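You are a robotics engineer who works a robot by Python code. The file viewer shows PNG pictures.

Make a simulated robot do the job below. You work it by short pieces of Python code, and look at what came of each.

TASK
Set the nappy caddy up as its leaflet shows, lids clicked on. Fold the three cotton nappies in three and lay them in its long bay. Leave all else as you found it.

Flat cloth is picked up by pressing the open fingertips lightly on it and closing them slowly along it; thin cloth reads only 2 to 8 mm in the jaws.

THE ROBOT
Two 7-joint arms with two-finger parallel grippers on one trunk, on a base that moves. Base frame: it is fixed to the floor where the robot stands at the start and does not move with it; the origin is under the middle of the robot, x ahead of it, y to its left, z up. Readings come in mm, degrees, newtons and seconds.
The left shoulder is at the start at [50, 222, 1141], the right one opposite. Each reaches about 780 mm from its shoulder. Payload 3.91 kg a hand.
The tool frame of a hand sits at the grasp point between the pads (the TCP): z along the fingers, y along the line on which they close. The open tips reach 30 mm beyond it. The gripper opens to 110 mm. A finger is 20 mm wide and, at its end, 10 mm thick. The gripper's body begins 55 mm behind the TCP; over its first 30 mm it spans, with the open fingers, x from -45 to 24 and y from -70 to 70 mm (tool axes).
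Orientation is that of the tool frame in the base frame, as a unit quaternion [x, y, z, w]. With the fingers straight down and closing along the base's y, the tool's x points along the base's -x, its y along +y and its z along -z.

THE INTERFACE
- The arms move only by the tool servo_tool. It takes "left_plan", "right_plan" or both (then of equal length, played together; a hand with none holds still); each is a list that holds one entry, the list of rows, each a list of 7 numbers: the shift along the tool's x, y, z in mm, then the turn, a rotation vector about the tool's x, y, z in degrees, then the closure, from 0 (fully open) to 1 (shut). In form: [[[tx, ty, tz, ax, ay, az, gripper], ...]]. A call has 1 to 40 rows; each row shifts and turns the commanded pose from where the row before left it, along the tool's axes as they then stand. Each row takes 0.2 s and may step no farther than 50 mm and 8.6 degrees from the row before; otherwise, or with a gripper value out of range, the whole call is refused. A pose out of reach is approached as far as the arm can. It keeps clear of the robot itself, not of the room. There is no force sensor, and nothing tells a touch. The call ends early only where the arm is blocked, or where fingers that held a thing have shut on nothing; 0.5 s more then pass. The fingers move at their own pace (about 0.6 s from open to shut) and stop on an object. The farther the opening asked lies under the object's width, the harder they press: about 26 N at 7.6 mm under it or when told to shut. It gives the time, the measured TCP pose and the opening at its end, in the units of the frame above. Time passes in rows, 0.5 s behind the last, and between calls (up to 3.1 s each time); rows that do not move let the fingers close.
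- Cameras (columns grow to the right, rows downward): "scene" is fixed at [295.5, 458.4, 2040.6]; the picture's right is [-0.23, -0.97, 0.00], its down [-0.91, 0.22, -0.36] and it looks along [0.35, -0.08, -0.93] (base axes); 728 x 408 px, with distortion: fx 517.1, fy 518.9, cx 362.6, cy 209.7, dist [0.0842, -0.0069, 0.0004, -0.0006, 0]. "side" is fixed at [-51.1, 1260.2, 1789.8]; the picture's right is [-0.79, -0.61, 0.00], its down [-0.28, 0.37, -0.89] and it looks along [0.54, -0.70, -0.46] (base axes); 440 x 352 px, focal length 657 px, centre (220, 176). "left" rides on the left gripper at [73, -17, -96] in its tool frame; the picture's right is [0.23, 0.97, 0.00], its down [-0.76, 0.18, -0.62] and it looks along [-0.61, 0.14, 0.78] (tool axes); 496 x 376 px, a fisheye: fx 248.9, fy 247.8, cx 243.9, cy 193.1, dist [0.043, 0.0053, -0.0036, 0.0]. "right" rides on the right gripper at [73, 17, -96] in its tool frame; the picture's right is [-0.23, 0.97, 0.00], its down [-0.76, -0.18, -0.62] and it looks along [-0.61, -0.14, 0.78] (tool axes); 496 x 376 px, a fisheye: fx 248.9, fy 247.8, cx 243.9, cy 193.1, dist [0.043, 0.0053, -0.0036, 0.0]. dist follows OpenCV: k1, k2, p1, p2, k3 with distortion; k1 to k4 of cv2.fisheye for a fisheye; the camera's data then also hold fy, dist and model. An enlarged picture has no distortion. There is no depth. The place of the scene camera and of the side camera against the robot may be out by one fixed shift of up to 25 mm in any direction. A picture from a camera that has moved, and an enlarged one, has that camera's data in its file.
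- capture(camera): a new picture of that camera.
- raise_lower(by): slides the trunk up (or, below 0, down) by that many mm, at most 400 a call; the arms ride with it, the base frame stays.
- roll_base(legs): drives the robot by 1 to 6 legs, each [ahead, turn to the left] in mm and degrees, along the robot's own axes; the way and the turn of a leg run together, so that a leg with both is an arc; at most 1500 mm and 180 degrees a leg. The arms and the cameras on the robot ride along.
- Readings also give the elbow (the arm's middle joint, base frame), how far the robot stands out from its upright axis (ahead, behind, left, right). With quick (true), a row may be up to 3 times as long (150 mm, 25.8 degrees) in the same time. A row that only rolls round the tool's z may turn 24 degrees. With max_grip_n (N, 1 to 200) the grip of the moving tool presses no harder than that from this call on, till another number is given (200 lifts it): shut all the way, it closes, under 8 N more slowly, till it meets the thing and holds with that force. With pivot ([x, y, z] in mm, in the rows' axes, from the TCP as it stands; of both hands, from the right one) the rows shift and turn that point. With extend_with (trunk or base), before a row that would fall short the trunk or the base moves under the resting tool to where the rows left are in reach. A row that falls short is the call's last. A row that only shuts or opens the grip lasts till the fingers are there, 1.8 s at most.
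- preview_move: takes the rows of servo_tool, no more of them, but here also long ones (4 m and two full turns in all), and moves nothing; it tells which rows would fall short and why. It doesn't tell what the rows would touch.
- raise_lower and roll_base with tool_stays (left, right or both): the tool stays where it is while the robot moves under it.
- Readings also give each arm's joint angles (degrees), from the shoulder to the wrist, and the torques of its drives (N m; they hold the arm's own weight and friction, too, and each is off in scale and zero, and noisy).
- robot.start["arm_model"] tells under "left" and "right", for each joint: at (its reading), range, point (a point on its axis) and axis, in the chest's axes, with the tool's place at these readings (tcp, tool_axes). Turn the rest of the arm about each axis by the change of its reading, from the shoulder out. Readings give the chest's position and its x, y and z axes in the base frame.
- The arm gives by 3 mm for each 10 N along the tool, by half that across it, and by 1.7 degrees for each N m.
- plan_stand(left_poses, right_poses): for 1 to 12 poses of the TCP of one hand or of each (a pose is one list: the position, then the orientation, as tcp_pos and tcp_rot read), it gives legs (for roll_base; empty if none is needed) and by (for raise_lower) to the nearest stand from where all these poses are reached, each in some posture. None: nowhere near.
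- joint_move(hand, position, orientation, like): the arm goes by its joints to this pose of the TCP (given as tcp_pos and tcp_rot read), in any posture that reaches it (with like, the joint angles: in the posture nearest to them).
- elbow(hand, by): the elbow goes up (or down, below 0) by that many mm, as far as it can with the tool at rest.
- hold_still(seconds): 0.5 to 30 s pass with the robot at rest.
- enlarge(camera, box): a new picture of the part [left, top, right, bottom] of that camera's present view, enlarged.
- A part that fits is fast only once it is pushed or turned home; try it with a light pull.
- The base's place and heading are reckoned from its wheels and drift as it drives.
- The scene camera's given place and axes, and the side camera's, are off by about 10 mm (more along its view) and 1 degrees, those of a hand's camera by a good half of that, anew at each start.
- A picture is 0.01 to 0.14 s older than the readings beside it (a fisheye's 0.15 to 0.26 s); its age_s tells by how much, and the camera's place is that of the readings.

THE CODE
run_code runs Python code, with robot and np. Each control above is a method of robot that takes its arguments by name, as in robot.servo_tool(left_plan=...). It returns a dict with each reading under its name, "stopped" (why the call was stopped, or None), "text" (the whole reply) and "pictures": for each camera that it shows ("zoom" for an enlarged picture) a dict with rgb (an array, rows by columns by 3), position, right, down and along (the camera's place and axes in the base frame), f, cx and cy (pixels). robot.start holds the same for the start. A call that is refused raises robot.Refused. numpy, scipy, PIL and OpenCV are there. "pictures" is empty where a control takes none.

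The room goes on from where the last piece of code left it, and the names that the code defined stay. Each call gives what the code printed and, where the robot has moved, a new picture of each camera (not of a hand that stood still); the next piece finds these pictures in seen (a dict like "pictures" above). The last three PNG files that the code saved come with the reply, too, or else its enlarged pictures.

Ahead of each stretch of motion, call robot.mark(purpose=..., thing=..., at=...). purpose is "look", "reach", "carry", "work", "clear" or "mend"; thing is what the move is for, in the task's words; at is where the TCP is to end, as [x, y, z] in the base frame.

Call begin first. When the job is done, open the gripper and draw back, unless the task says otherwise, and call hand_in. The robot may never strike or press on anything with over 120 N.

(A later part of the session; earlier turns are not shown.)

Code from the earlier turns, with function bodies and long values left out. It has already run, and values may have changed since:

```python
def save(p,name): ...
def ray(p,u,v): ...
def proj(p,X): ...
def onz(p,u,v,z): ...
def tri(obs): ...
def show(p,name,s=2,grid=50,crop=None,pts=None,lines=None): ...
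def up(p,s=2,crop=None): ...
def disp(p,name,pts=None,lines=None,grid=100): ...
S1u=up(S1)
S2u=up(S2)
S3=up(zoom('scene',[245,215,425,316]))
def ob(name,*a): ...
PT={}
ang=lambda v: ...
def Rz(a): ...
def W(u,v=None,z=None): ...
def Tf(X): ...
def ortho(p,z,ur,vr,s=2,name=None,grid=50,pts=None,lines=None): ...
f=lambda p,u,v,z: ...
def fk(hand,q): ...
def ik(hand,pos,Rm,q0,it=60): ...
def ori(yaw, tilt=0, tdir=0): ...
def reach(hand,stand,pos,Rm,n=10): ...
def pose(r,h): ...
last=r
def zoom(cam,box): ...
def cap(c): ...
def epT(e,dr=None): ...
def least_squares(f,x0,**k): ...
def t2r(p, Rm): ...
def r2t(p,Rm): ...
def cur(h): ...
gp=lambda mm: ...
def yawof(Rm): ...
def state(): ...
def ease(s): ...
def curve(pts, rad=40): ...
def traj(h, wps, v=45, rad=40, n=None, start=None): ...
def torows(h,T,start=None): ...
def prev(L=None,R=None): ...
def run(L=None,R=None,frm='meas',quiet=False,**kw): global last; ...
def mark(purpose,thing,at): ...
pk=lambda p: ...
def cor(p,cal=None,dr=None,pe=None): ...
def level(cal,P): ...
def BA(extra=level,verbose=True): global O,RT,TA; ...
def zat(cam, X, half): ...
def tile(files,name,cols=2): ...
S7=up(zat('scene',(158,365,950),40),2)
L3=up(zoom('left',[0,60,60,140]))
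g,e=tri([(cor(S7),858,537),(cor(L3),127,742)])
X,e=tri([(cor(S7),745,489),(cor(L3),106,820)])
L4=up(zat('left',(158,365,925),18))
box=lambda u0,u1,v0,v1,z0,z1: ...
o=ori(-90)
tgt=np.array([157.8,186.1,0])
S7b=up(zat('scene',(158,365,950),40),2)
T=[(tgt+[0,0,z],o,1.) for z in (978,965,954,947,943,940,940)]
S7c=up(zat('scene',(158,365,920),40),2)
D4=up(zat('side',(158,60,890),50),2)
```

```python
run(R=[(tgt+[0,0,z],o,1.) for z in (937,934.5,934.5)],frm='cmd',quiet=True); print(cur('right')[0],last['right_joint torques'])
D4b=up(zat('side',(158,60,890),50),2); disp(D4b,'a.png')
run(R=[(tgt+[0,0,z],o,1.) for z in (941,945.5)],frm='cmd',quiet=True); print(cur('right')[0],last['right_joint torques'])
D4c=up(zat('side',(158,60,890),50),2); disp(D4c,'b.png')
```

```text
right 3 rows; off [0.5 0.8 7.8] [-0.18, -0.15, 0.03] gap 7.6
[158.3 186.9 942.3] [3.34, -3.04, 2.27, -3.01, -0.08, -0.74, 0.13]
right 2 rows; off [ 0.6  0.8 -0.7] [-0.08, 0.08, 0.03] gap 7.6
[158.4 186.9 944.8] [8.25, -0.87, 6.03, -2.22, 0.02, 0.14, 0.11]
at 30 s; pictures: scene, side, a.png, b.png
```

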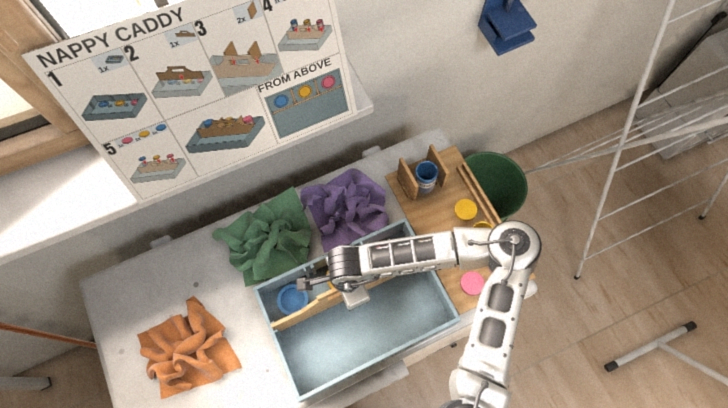

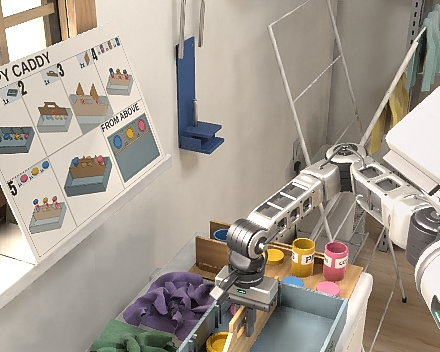

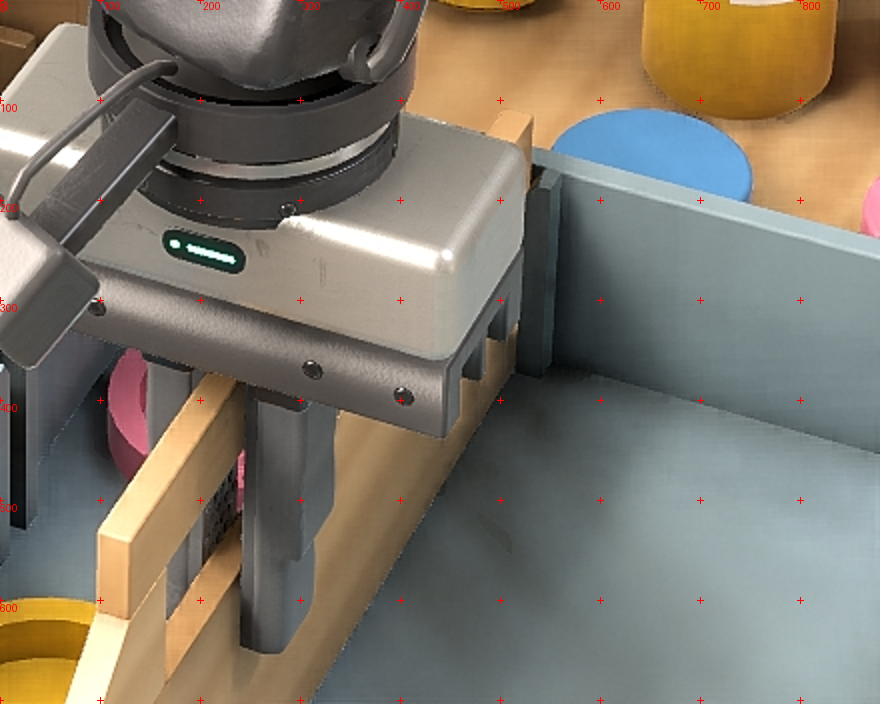

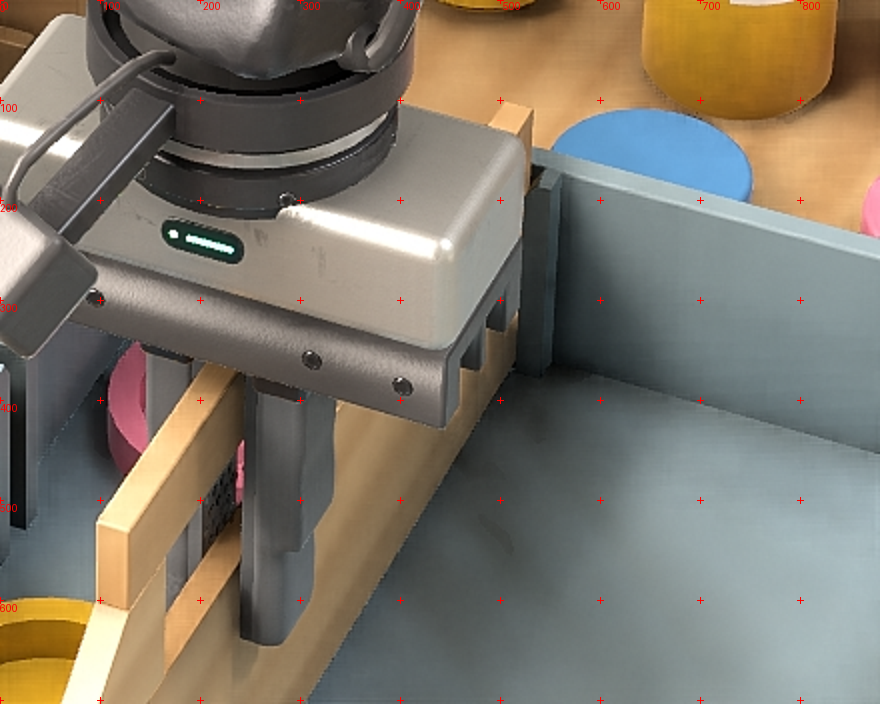

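```python
mark('clear','long divider',(157.8,186.1,1035))
T=[(tgt+[0,0,941],o,1.),(tgt+[0,0,941],o,gp(24)),(tgt+[0,0,941],o,gp(24))]
T+=traj('right',[((157.8,186.1,1035),o,24)],v=40,start=(tgt+[0,0,941],o,gp(24)))
oA=ori(-180,10); tipA=np.array([368,-52.2,918.]); tcpA=tipA-30*oA[:,2]
T0=T[:3]; T1=traj('right',[((157.8,186.1,1050),o,24),(tcpA+[-15,15,95],ori(-175,10),19),(tcpA+[0,0,38],oA,19)],v=[40,45,30],rad=[25,35],start=(tgt+[0,0,941],o,gp(24)))
prev(R=T0+T1)
run(R=T0,frm='cmd',quiet=True)
mark('reach','short divider',tcpA)
run(R=T1,frm='cmd')
R11=up(zoom('right',[130,40,370,260])); 
Abox=box(302.9,386.7,-55.6,-48.7,850.2,937.2); Bbox=box(303,386.7,-135.8,-128.7,850.2,937.2)
disp(cor(R11),'a.png',lines=Abox+Bbox)
```

```text
every row is in reach
right 3 rows; off [0.6 0.6 0.2] [-0.17, 0.01, 0.03] gap 23.8
right 17 rows; off [ 1.1 -0.1 -0.4] [-0.04, 0.18, -0.03] gap 20.9
left [-166.9  691.9 1136.8] yaw 27.3 z-axis [0.0, -0.0, -1.0] gap 110.2 q [-8.1, 121.4, 27.8, 129.3, -55.0, 83.3, -132.8] tq [5.05, 6.87, 4.08, -3.13, 0.06, 0.05, -0.03]
right [363.8 -52.3 985.2] yaw 180.0 z-axis [0.171, -0.001, -0.985] gap 20.9 q [91.9, 77.8, -96.7, 59.6, -88.8, 76.4, 9.2] tq [7.83, -2.79, 5.45, -3.36, -0.07, -0.19, 0.01]
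t 34.6 chest [67.5, 441.7, 1190.0] stopped None
at 35 s; pictures: scene, right, side, a.png
```

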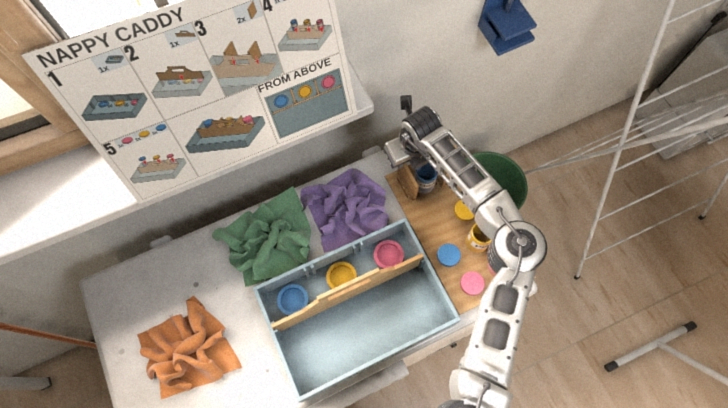

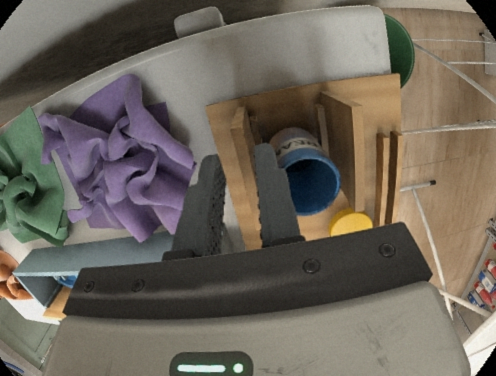

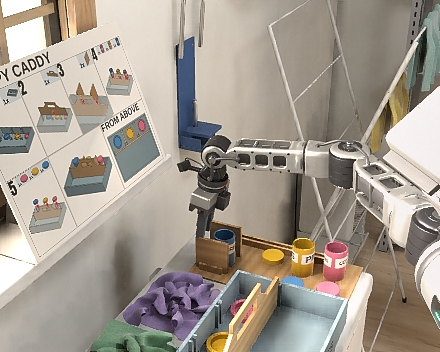

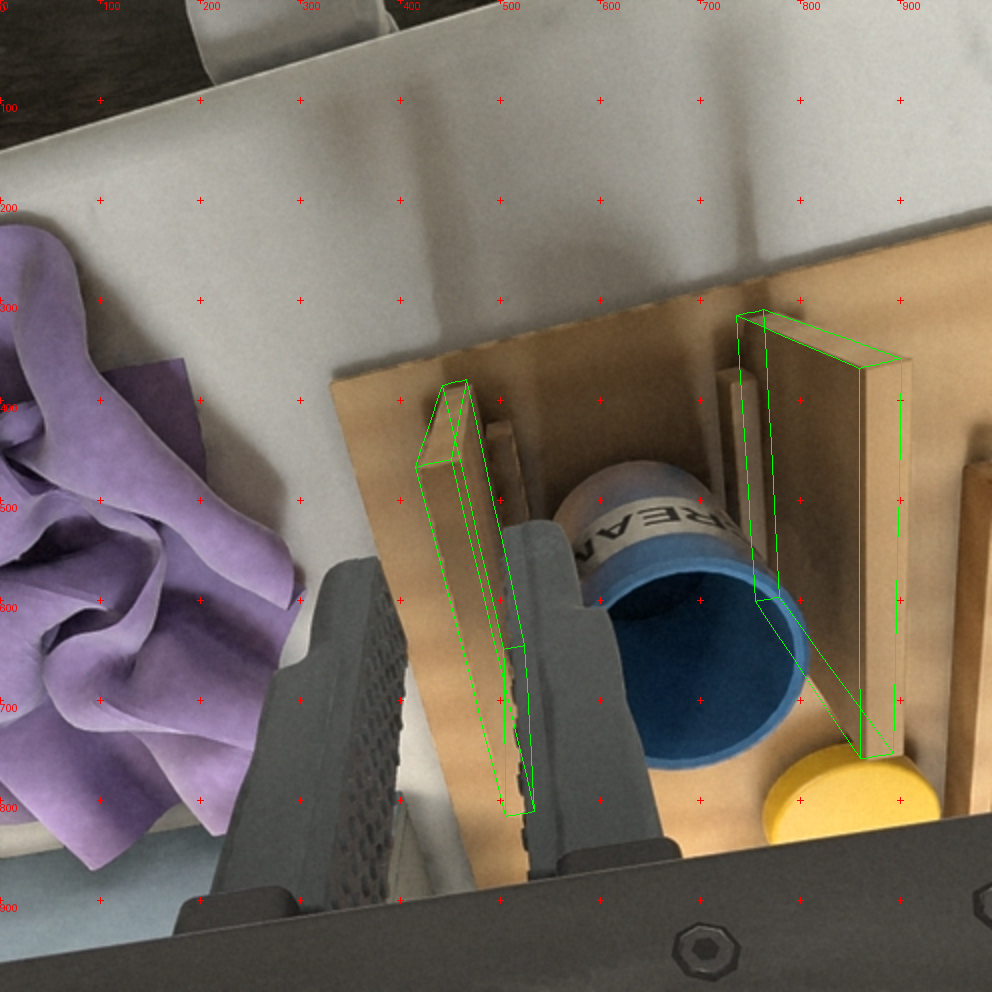

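```python
tcpA=tcpA+[-0.8,-0.3,0]
T=[(tcpA+[0,0,z],oA,gp(19)) for z in (28,12,2,0)]+[(tcpA,oA,1.)]
run(R=T,frm='cmd',quiet=True); gA=cur('right')[0]; print(gA)
assert 5<last['right_finger_gap']<10
dst=gA+[205-344.8,247.8+52.6-0.8,0]; dst[2]=tcpA[2]+2
mark('carry','short divider',dst)
T=traj('right',[(tcpA+[0,0,85],oA),(dst+[22,-10,88],oA),(dst+[1.5,0,80],oA),(dst+[1.0,0,68],oA)],v=[30,45,20,15],rad=[35,15,6])
run(R=T,frm='cmd')
R12=up(zoom('right',[160,50,330,220])); 
guides=lambda vc: box(240.1,248.1,vc-11.5,vc-7.5,852,912.2)+box(240.1,248.1,vc+7.5,vc+11.5,852,912.2)
disp(cor(R12),'a.png',lines=box(163.1,246.9,243.8,251.8,920,1007)+guides(247.8))
S8=up(zat('scene',(215,248,940),45),2); disp(cor(S8),'b.png',lines=box(163.1,246.9,243.8,251.8,920,1007)+guides(247.8))
```

```text
right 5 rows; off [ 1.3  0.8 -0.6] [-0.06, 0.18, 0.2] gap 7.2
[363.3 -51.7 947. ]
right 13 rows; off [-0.2  0.8  0.3] [-0.05, 0.18, 0.09] gap 7.2
left [-166.9  691.8 1136.9] yaw 27.3 z-axis [0.0, -0.0, -1.0] gap 110.2 q [-8.0, 121.4, 27.8, 129.2, -54.8, 83.4, -132.9] tq [5.12, 6.52, 3.88, -3.15, -0.04, 0.01, -0.03]
right [ 224.3  248.7 1017.8] yaw -179.9 z-axis [0.171, -0.001, -0.985] gap 7.2 q [98.0, 63.6, -96.9, 109.9, -95.9, 86.3, 73.6] tq [10.27, -2.26, 6.29, -3.53, -0.3, -0.05, -0.01]
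t 39.0 chest [67.6, 441.6, 1189.3] stopped None
at 39 s; pictures: scene, right, side, a.png, b.png
```

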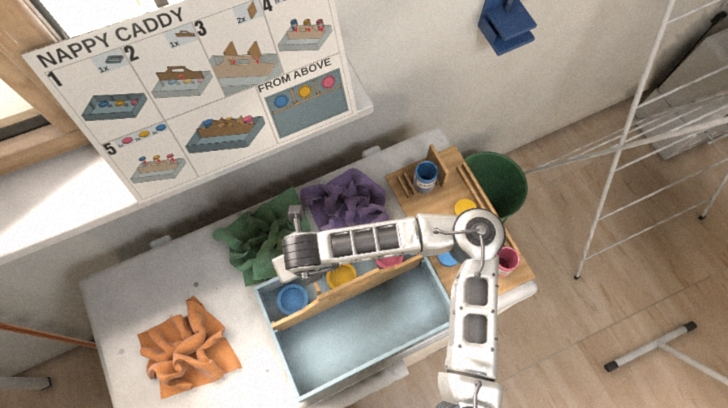

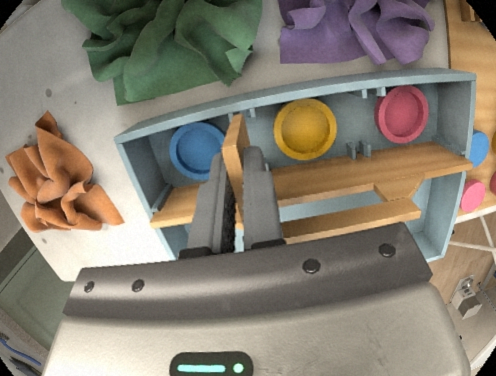

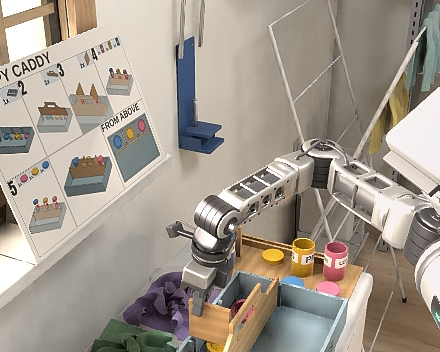

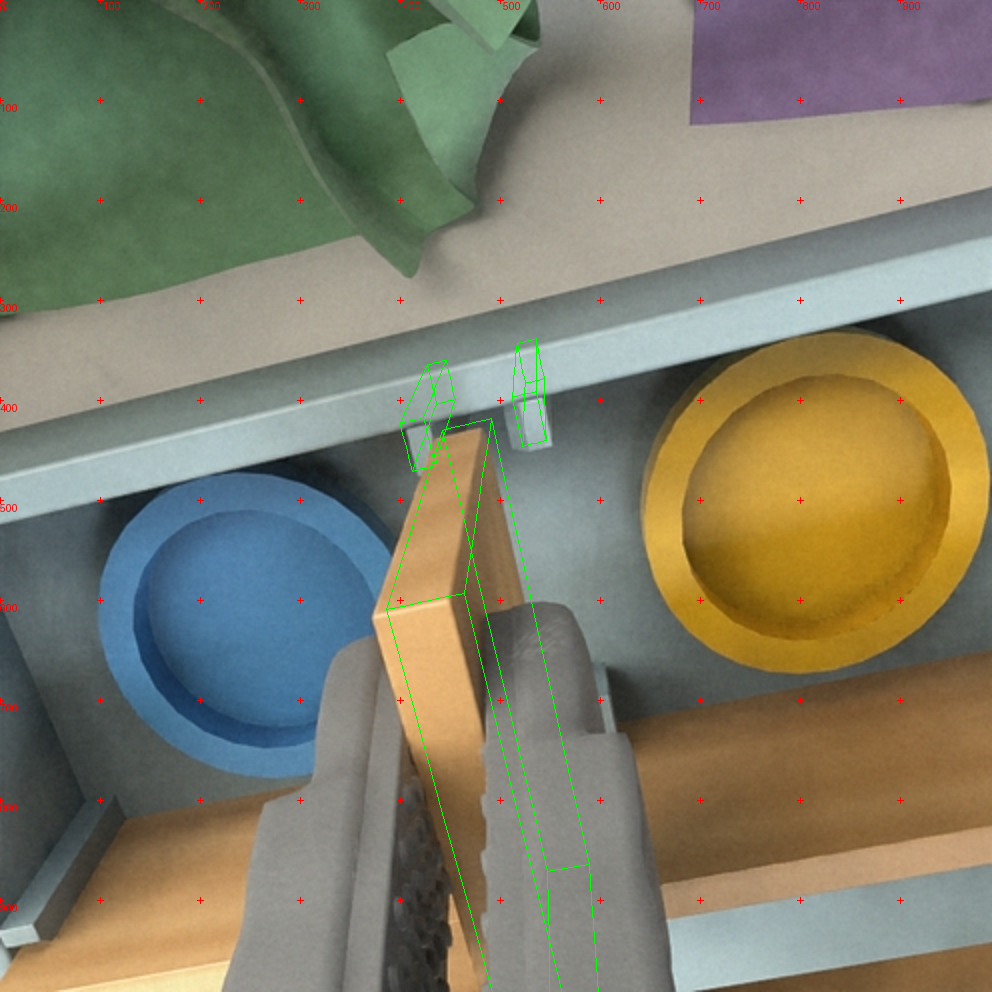

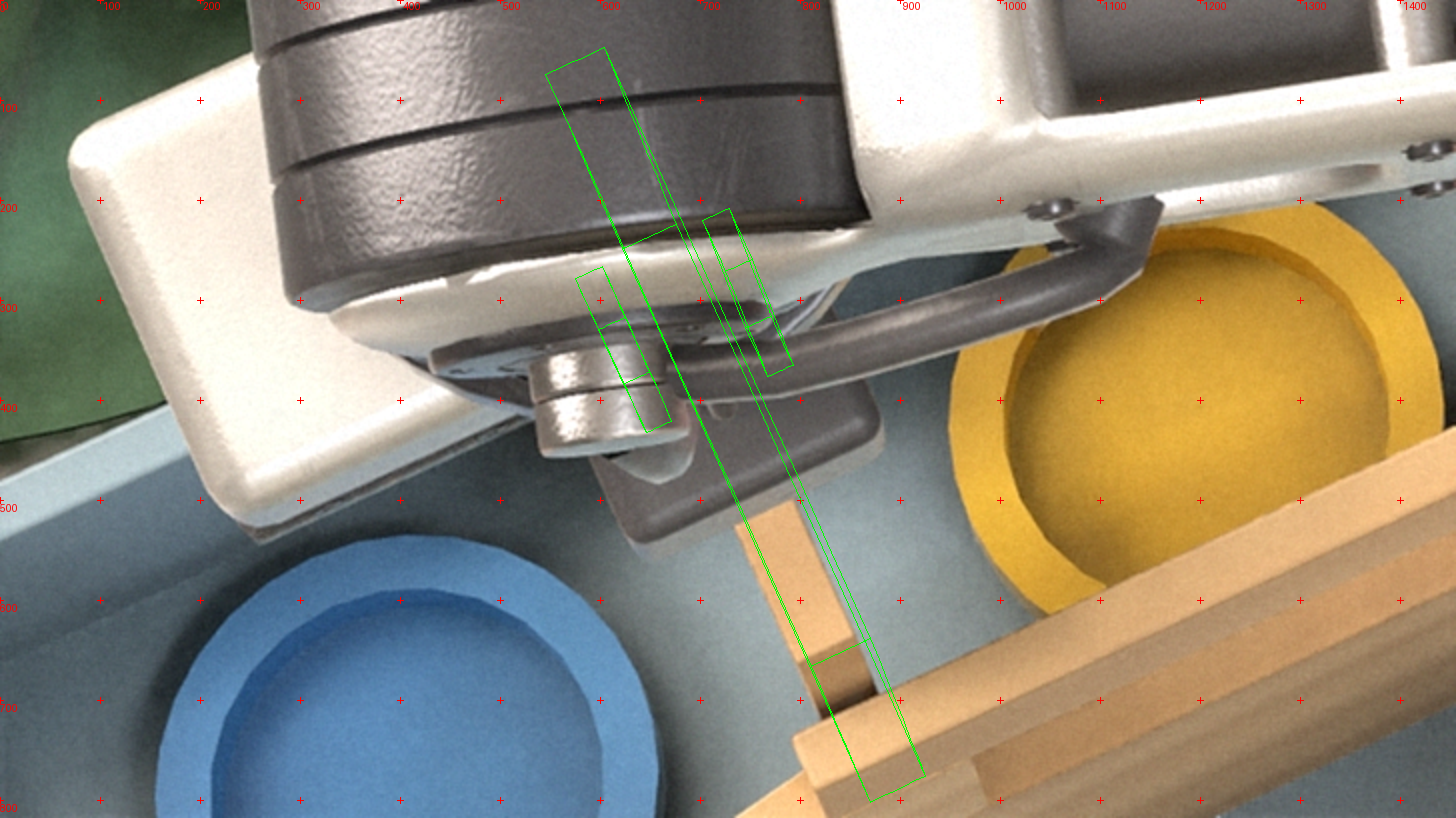

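```python
zt=937.2+cur('right')[0][2]-gA[2]
print(zt,'scene near top',f(S8,799,659,zt),f(S8,857,635,zt))
print('hand far top',f(R12,373,618,zt),f(R12,452,599,zt),'bottom',f(R12,436,440,zt-87),f(R12,482,430,zt-87))
print('guides',f(R12,405,428,912.2),f(R12,417,474,912.2),f(R12,543,396,912.2),f(R12,551,445,912.2))
```

```text
1008.0490662766681 scene near top [ 164.2  252.8 1008. ] [ 163.8  245.2 1008. ]
hand far top [ 246.6  253.1 1008. ] [ 246.9  245.  1008. ] bottom [245.7 253.1 921. ] [245.6 245.6 921. ]
guides [247.1 258.7 912.2] [239.4 258.6 912.2] [247.1 235.3 912.2] [239.2 235.6 912.2]
at 39 s; pictures: none, as the robot has not moved
```

```python
mark('work','short divider',dst)
d2=dst+[0.2,-1.6,0]
T=[(d2+[0,0,z],oA,1.) for z in (66,60,54,44,30,18,10,3,-3,-3)]
run(R=T,frm='cmd')
R12b=up(zoom('right',[160,50,330,220])); disp(cor(R12b),'a.png',lines=box(163.1,246.9,243.8,251.8,852,939)+guides(247.8))
```

```text
right 10 rows; off [-0.2  0.1  2.4] [-0.16, 0.19, 0.08] gap 7.2
left [-167.2  691.9 1136.9] yaw 27.3 z-axis [0.0, -0.0, -1.0] gap 110.2 q [-8.0, 121.4, 27.8, 129.2, -54.9, 83.4, -132.9] tq [5.04, 6.23, 3.94, -2.75, 0.0, -0.01, -0.02]
right [223.5 246.4 948.9] yaw -179.9 z-axis [0.17, -0.003, -0.985] gap 7.2 q [89.6, 63.3, -100.0, 109.3, -103.2, 77.7, 75.3] tq [7.69, -2.32, 4.62, -3.0, -0.14, -0.08, 0.12]
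t 41.2 chest [67.1, 441.6, 1189.5] stopped None
at 41 s; pictures: scene, right, side, a.png
```

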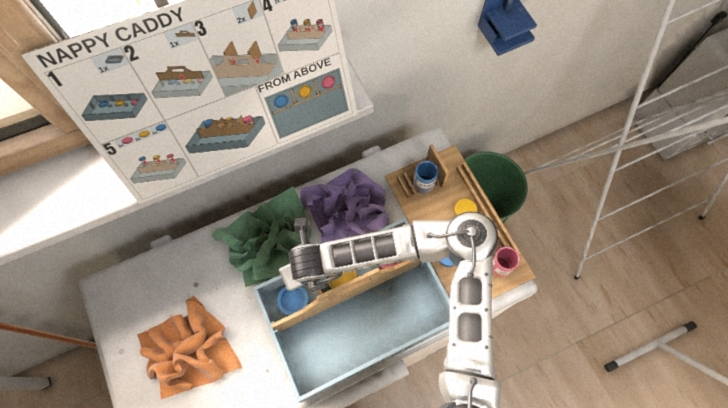

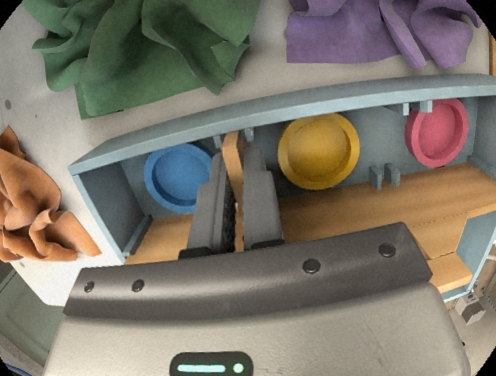

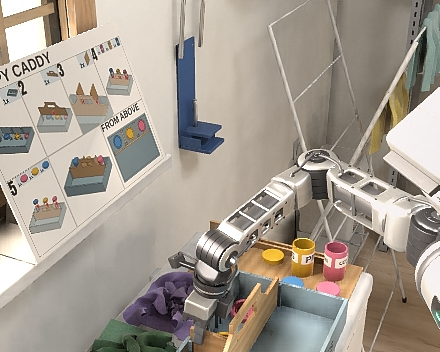

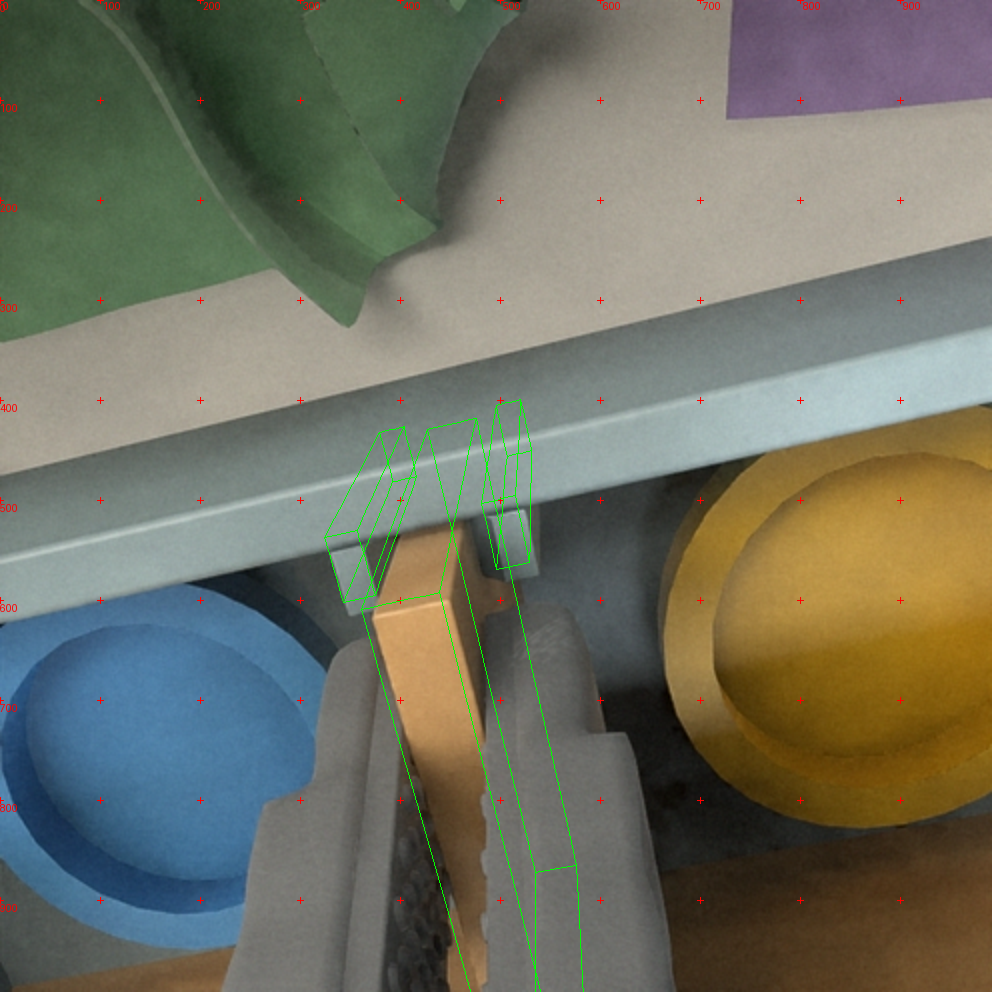

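```python
mark('clear','short divider',d2+[0,0,55])
T0=[(d2+[0,0,-1],oA,gp(18)),(d2+[0,0,-1],oA,gp(18))]
run(R=T0,frm='cmd',quiet=True)
tcpB=np.array([361.9,-133.4,947.5])
mark('reach','short divider',tcpB)
T=traj('right',[(d2+[0,0,62],oA),(tcpB+[0,0,62],oA),(tcpB+[0,0,25],oA),(tcpB,oA)],v=[35,48,25,18],rad=[25,28,5])
T+=[(tcpB,oA,1.)]
run(R=T,frm='cmd',quiet=True); gB=cur('right')[0]; print(gB)
R13=up(zoom('right',[160,50,330,220]))
assert 5<last['right_finger_gap']<10
dB=d2+[0,127.5-247.8,0]
mark('carry','short divider',dB)
T=traj('right',[(tcpB+[0,0,100],oA),(dB+[22,-10,98],oA),(dB+[1.5,0,82],oA),(dB+[0.8,0,68],oA)],v=[30,45,20,15],rad=[12,15,6])
run(R=T,frm='cmd')
R14=up(zoom('right',[160,50,330,220])); 
disp(cor(R14),'a.png',lines=box(163.1,246.9,123.5,131.5,921,1008)+guides(127.5))
```

```text
right 2 rows; off [-0.4  0.3  0.1] [-0.06, 0.18, 0.2] gap 18.4
right 16 rows; off [1.2 0.8 0.1] [-0.16, 0.19, 0.08] gap 7.2
[ 363.1 -132.6  947.6]
right 14 rows; off [0.3 0.9 0.6] [-0.16, 0.19, 0.08] gap 7.2
left [-166.9  691.9 1136.8] yaw 27.3 z-axis [0.0, -0.0, -1.0] gap 110.2 q [-8.1, 121.4, 27.7, 129.4, -55.1, 83.2, -132.8] tq [5.4, 5.8, 4.07, -3.02, 0.01, 0.06, -0.05]
right [ 224.8  126.9 1018.1] yaw -179.9 z-axis [0.17, -0.003, -0.985] gap 7.2 q [92.3, 84.9, -89.7, 113.9, -97.0, 86.9, 56.3] tq [7.18, -1.58, 6.48, -2.85, -0.23, -0.1, 0.06]
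t 48.8 chest [67.5, 441.7, 1190.9] stopped None
at 49 s; pictures: scene, right, side, a.png
```

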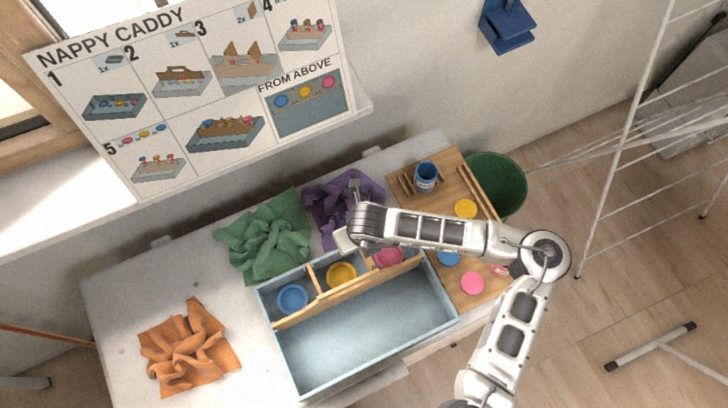

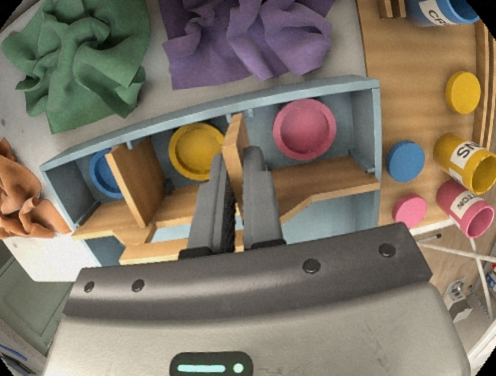

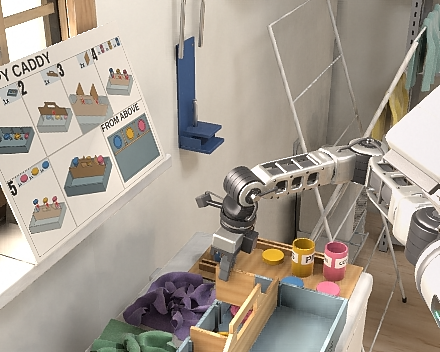

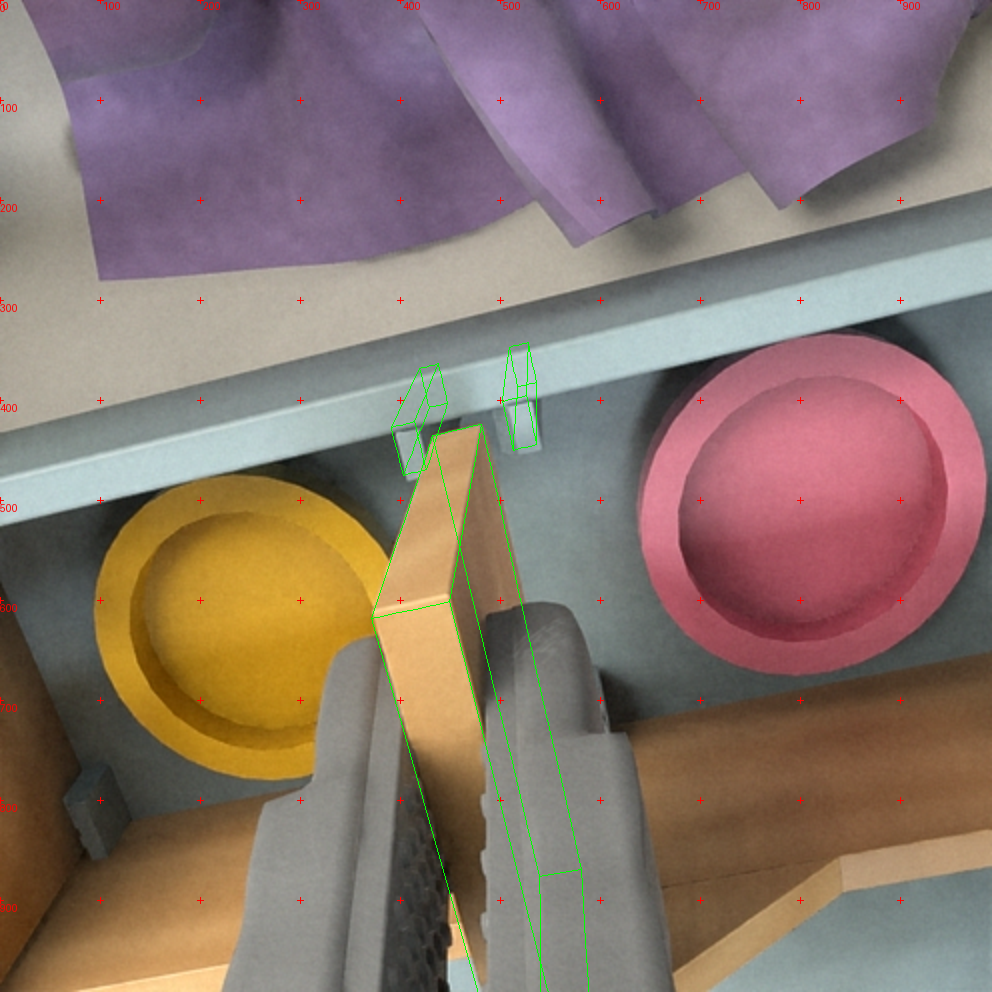

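```python
mark('work','short divider',dB)
d3=dB+[0.1,-0.5,0]
run(R=[(d3+[0,0,z],oA,1.) for z in (66,60,54,44,30,18,10,3,-2.5,-2.5)],frm='cmd')
fs=[]
for k,(p,c,z) in enumerate([(S1u,'potB',931),(S2u,'potY',931),(S2u,'potP',931),(S3,'ringB',865),(S3,'ringY',865),(S3,'ringP',865),(S2u,'lidB',869.3),(S1u,'lidY',869.3),(S2u,'lidP',869.3)]):
    u,v,_=Tf(PT[c]); u=round(u,1); v=round(v,1); rr_=35.2 if 'ring' in c else 27.5
    th=np.linspace(0,2*np.pi,60); Ls=[np.c_[u+rr_*np.cos(th),v+rr_*np.sin(th)]]
    if 'ring' in c: Ls.append(np.c_[u+27.2*np.cos(th),v+27.2*np.sin(th)])
    ortho(p,z,(u-40,u+40),(v-40,v+40),5,f't{k}.png',grid=10,lines=Ls); fs.append(f't{k}.png'); print(c,u,v)
tile(fs,'a.png',3)
```

```text
right 10 rows; off [-0.   0.8  2.6] [-0.06, 0.07, 0.09] gap 7.2
left [-167.3  692.  1136.9] yaw 27.3 z-axis [0.0, -0.0, -1.0] gap 110.2 q [-8.1, 121.4, 27.7, 129.4, -55.1, 83.2, -132.8] tq [5.07, 6.2, 3.9, -2.92, -0.03, 0.01, -0.04]
right [223.7 126.3 949.6] yaw -179.9 z-axis [0.173, -0.001, -0.985] gap 7.2 q [83.9, 84.3, -94.3, 113.1, -103.1, 75.4, 58.2] tq [5.47, -1.39, 5.11, -3.05, -0.17, -0.08, -0.02]
t 50.9 chest [67.0, 441.7, 1191.0] stopped None
potB 331.1 -93.2
potY 144.4 -135.9
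potP 70.6 -152.8
ringB 204.3 309.1
ringY 204.1 187.8
ringP 204.8 66.2
lidB 144.0 -59.0
lidY 225.0 -149.6
lidP 62.0 -75.0
at 51 s; pictures: scene, right, side, a.png
```

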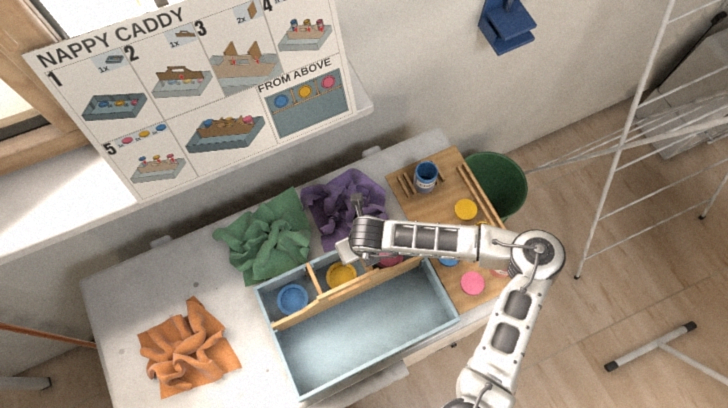

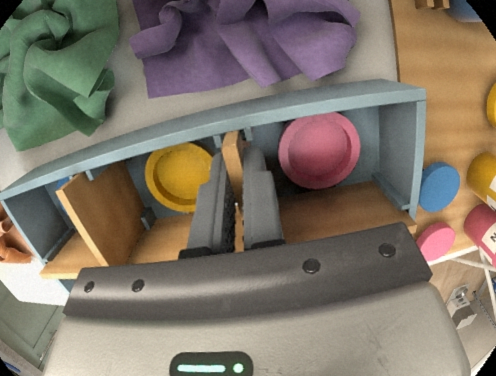

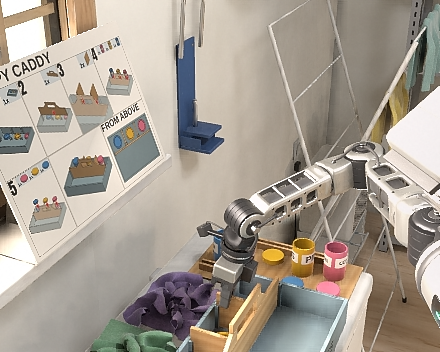

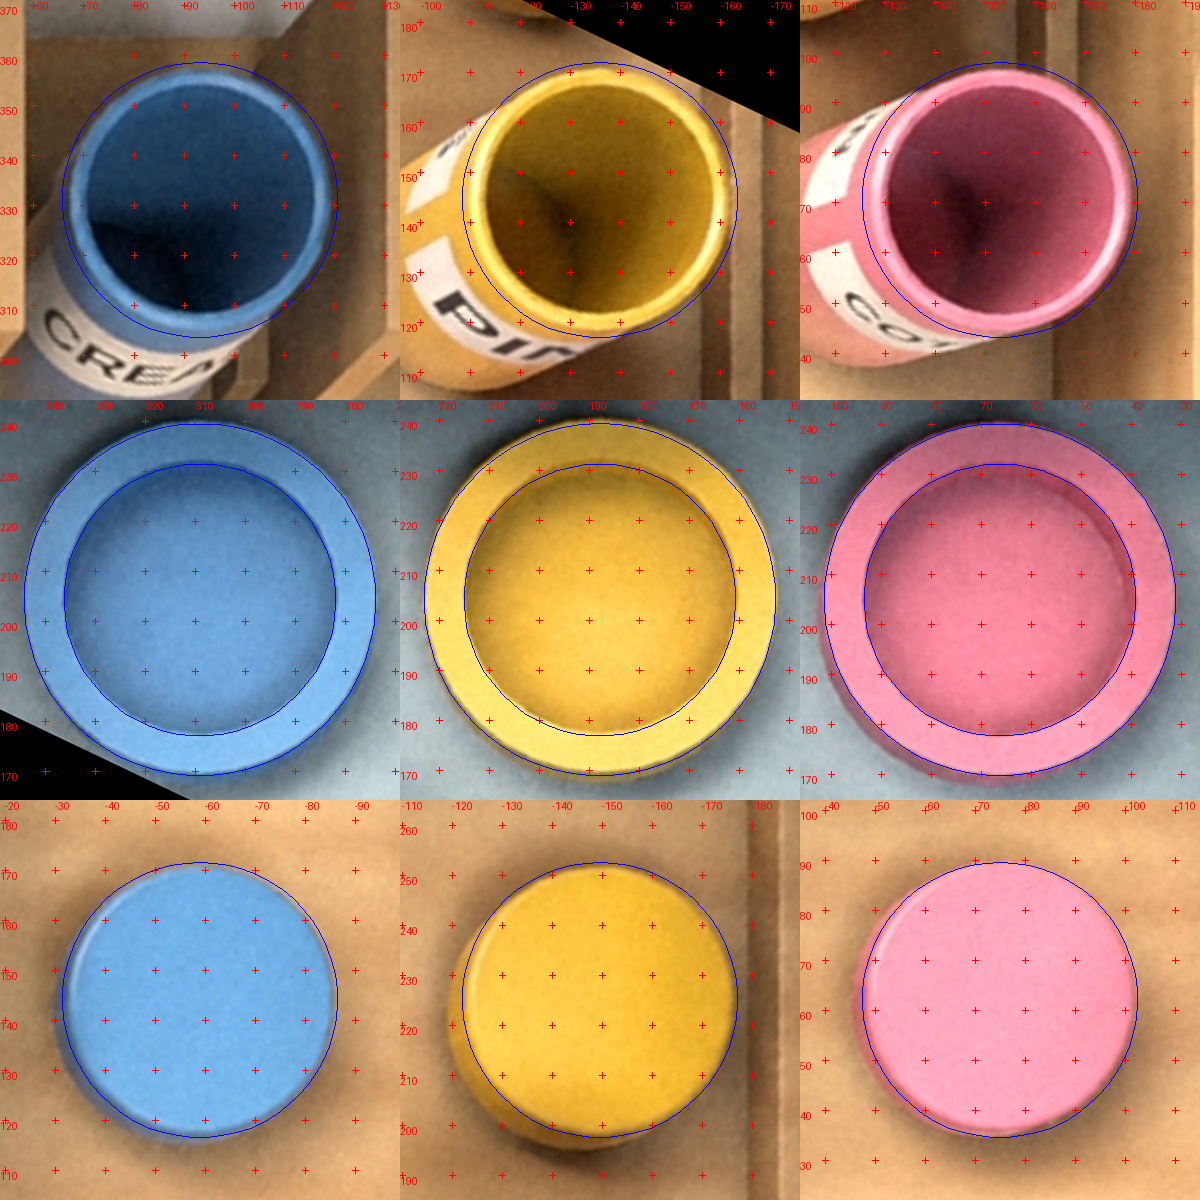

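```python
mark('clear','short divider',d3+[0,0,55])
run(R=[(d3+[0,0,-1],oA,gp(18))]*2,frm='cmd',quiet=True)
oV=ori(-180)
pB=np.array([331.1-1.0,-93.2-0.8,938])
mark('reach','blue pot',pB)
T=traj('right',[(d3+[0,0,55],oA,22),(pB+[0,0,65],oV,74),(pB+[0,0,25],oV),(pB,oV)],v=[35,45,25,18],rad=[22,28,5])
T+=[(pB,oV,1.)]
run(R=T,frm='cmd',quiet=True); gpB=cur('right')[0]; print(gpB)
assert 46<last['right_finger_gap']<56
rB=np.array([204.4,309.1-1.3,940.])
mark('carry','blue pot',rB)
T=traj('right',[(pB+[0,0,70],oV),((265,-10,1045),oV),(rB+[3,0,105],oV),(rB+[0,0,50],oV),(rB+[0,0,20],oV)],v=[32,42,46,32,20],rad=[35,50,25,5])
run(R=T,frm='cmd')
def circ(u,v,z,r_): 
    th=np.linspace(0,2*np.pi,37); return W(np.c_[u+r_*np.cos(th),v+r_*np.sin(th),np.full(37,z)])
R15=up(zoom('right',[150,50,350,250])); 
disp(cor(R15),'a.png',lines=[circ(204.4,309.1,865,27.1),circ(204.4,309.1,865,35.2),circ(204.4,309.1,872,26.2),circ(204.4,309.1,953,26.2)])
```

```text
right 2 rows; off [1.1 0.5 0.8] [-0.16, 0.19, 0.08] gap 18.4
right 13 rows; off [1.3 0.8 0.7] [0.12, 0.09, 0.27] gap 51.1
[331.4 -93.2 938.7]
right 17 rows; off [-0.1  0.7  0.7] [0.13, 0.21, 0.27] gap 51.1
left [-166.9  691.9 1136.8] yaw 27.3 z-axis [0.0, -0.0, -1.0] gap 110.2 q [-8.1, 121.4, 27.7, 129.3, -55.0, 83.3, -132.8] tq [5.26, 6.34, 4.05, -2.92, 0.0, 0.01, -0.02]
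right [204.3 308.5 960.7] yaw -179.7 z-axis [-0.004, 0.002, -1.0] gap 51.1 q [86.3, 51.8, -92.6, 100.8, -93.1, 85.0, 76.2] tq [11.44, -1.92, 6.16, -2.79, -0.12, 0.03, 0.08]
t 58.9 chest [67.5, 441.8, 1190.3] stopped None
at 59 s; pictures: scene, right, side, a.png
```

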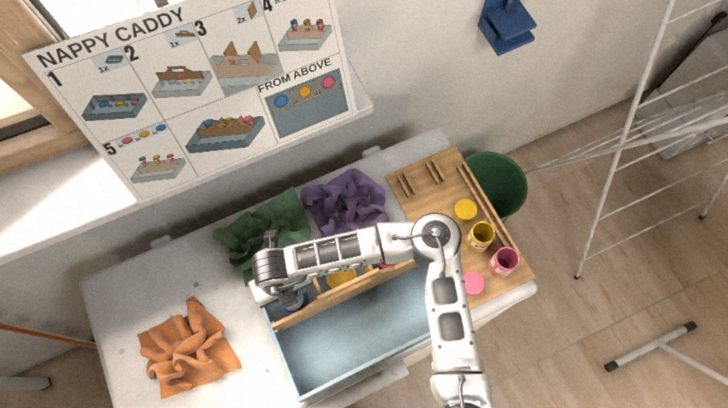

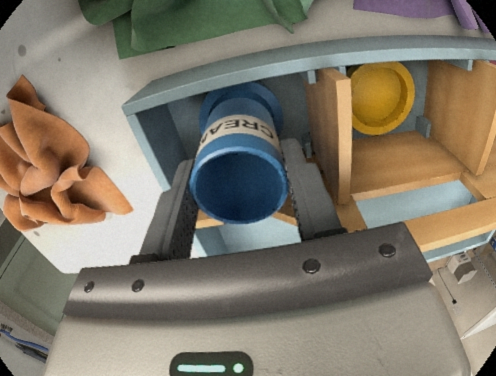

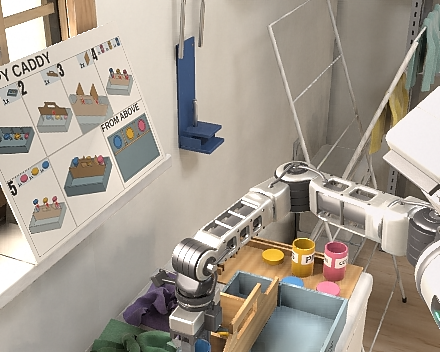

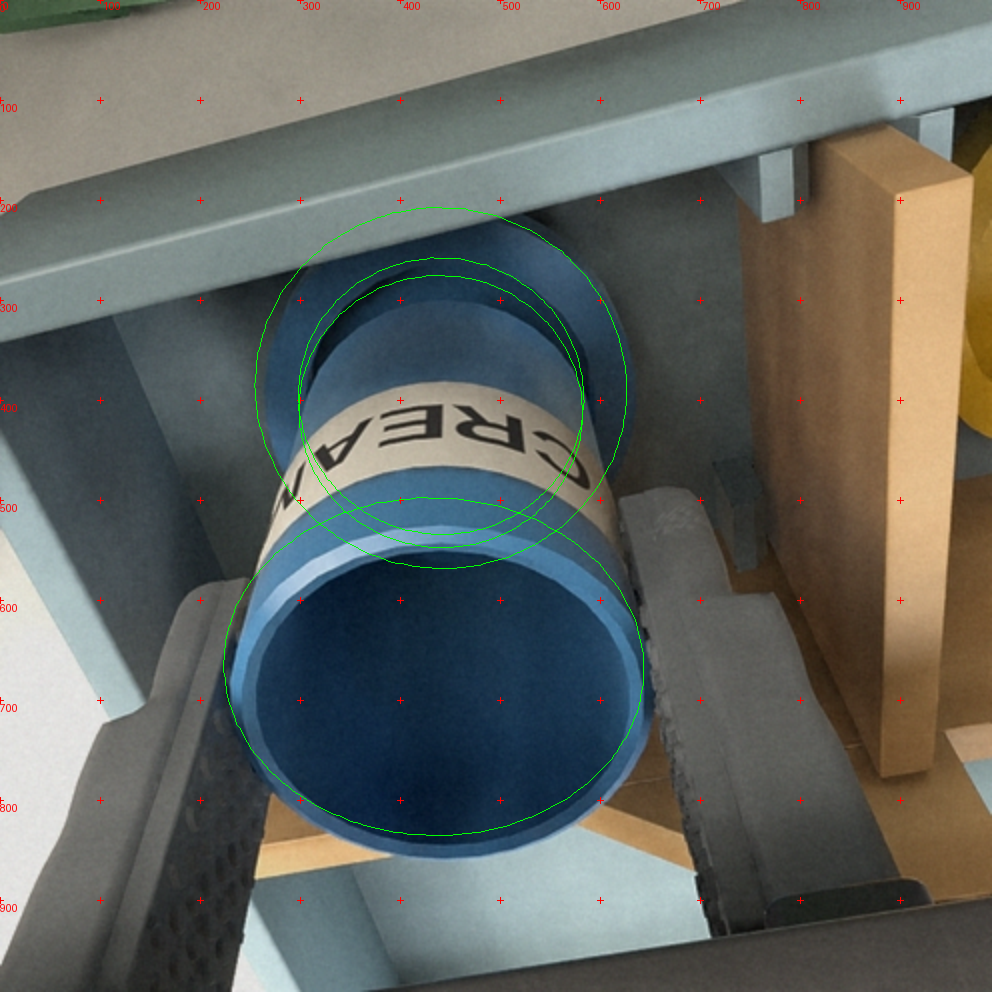

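```python
def cring(u,v,r_): 
    th=np.linspace(0,2*np.pi,60); return np.c_[u+r_*np.cos(th),v+r_*np.sin(th)]
S9=zat('scene',(204,309,920),45)
def ov(items,name,half=40,s=6,cols=2):
    fs=[]
    for k,(p,u,v,z,rs) in enumerate(items):
        ortho(p,z,(u-half,u+half),(v-half,v+half),s,f't{k}.png',grid=10,lines=[cring(u,v,r_) for r_ in rs]); fs.append(f't{k}.png')
    tile(fs,name,cols)
ov([(R15,204.4,309.1,953,[26.2,23.2]),(R15,204.4,309.1,865,[27.1,35.2]),(R15,204.4,309.1,874,[26.2]),(S9,204.4,309.1,953,[26.2,23.2]),(S9,204.4,309.1,865,[27.1,35.2]),(S9,204.4,309.1,874,[26.2])],'a.png',cols=3)
```

```text
at 59 s; pictures: a.png
```

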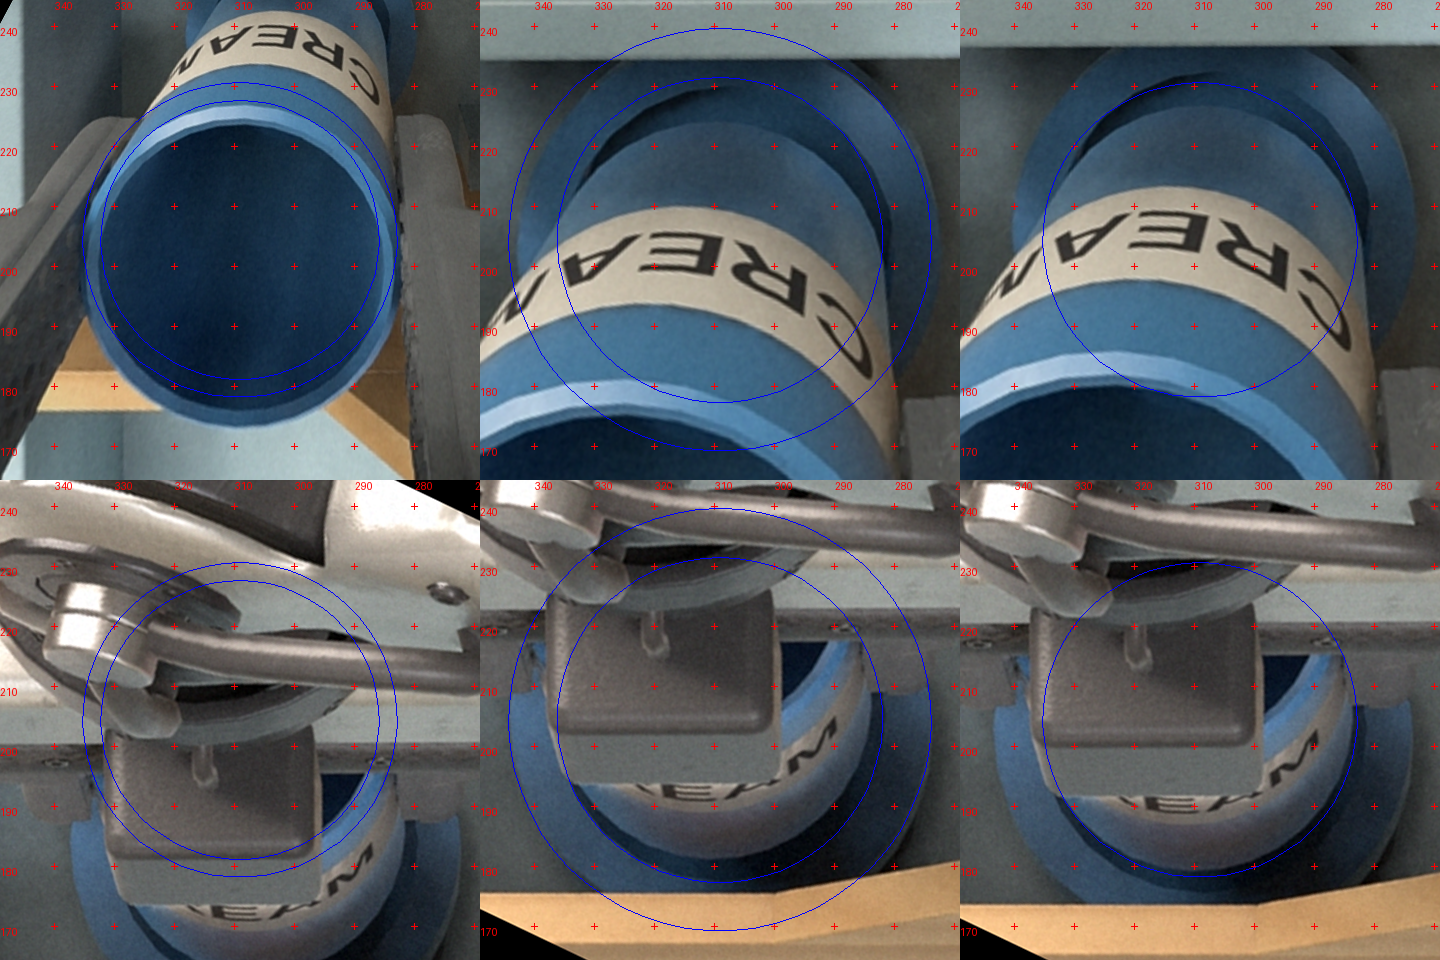

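```python
rB2=rB+[0.3,-1.0,0]
run(R=[(rB2+[0,0,z],oV,1.) for z in (18,14,10,6,2,-2,-2)],frm='cmd')
R16=up(zoom('right',[150,50,350,250])); disp(cor(R16),'a.png')
```

```text
right 7 rows; off [-0.4  0.4  2.6] [0.12, 0.09, 0.38] gap 51.1
left [-167.3  691.8 1136.9] yaw 27.3 z-axis [0.0, -0.0, -1.0] gap 110.2 q [-8.1, 121.4, 27.7, 129.3, -55.0, 83.2, -132.8] tq [5.07, 6.01, 3.91, -3.06, -0.04, -0.05, 0.01]
right [204.3 307.2 940.6] yaw -179.6 z-axis [-0.002, 0.002, -1.0] gap 51.1 q [84.0, 51.6, -93.4, 100.2, -95.0, 82.6, 75.9] tq [10.56, -1.72, 5.37, -2.52, -0.09, -0.12, 0.08]
t 60.3 chest [67.1, 441.6, 1190.4] stopped None
at 60 s; pictures: scene, right, side, a.png
```

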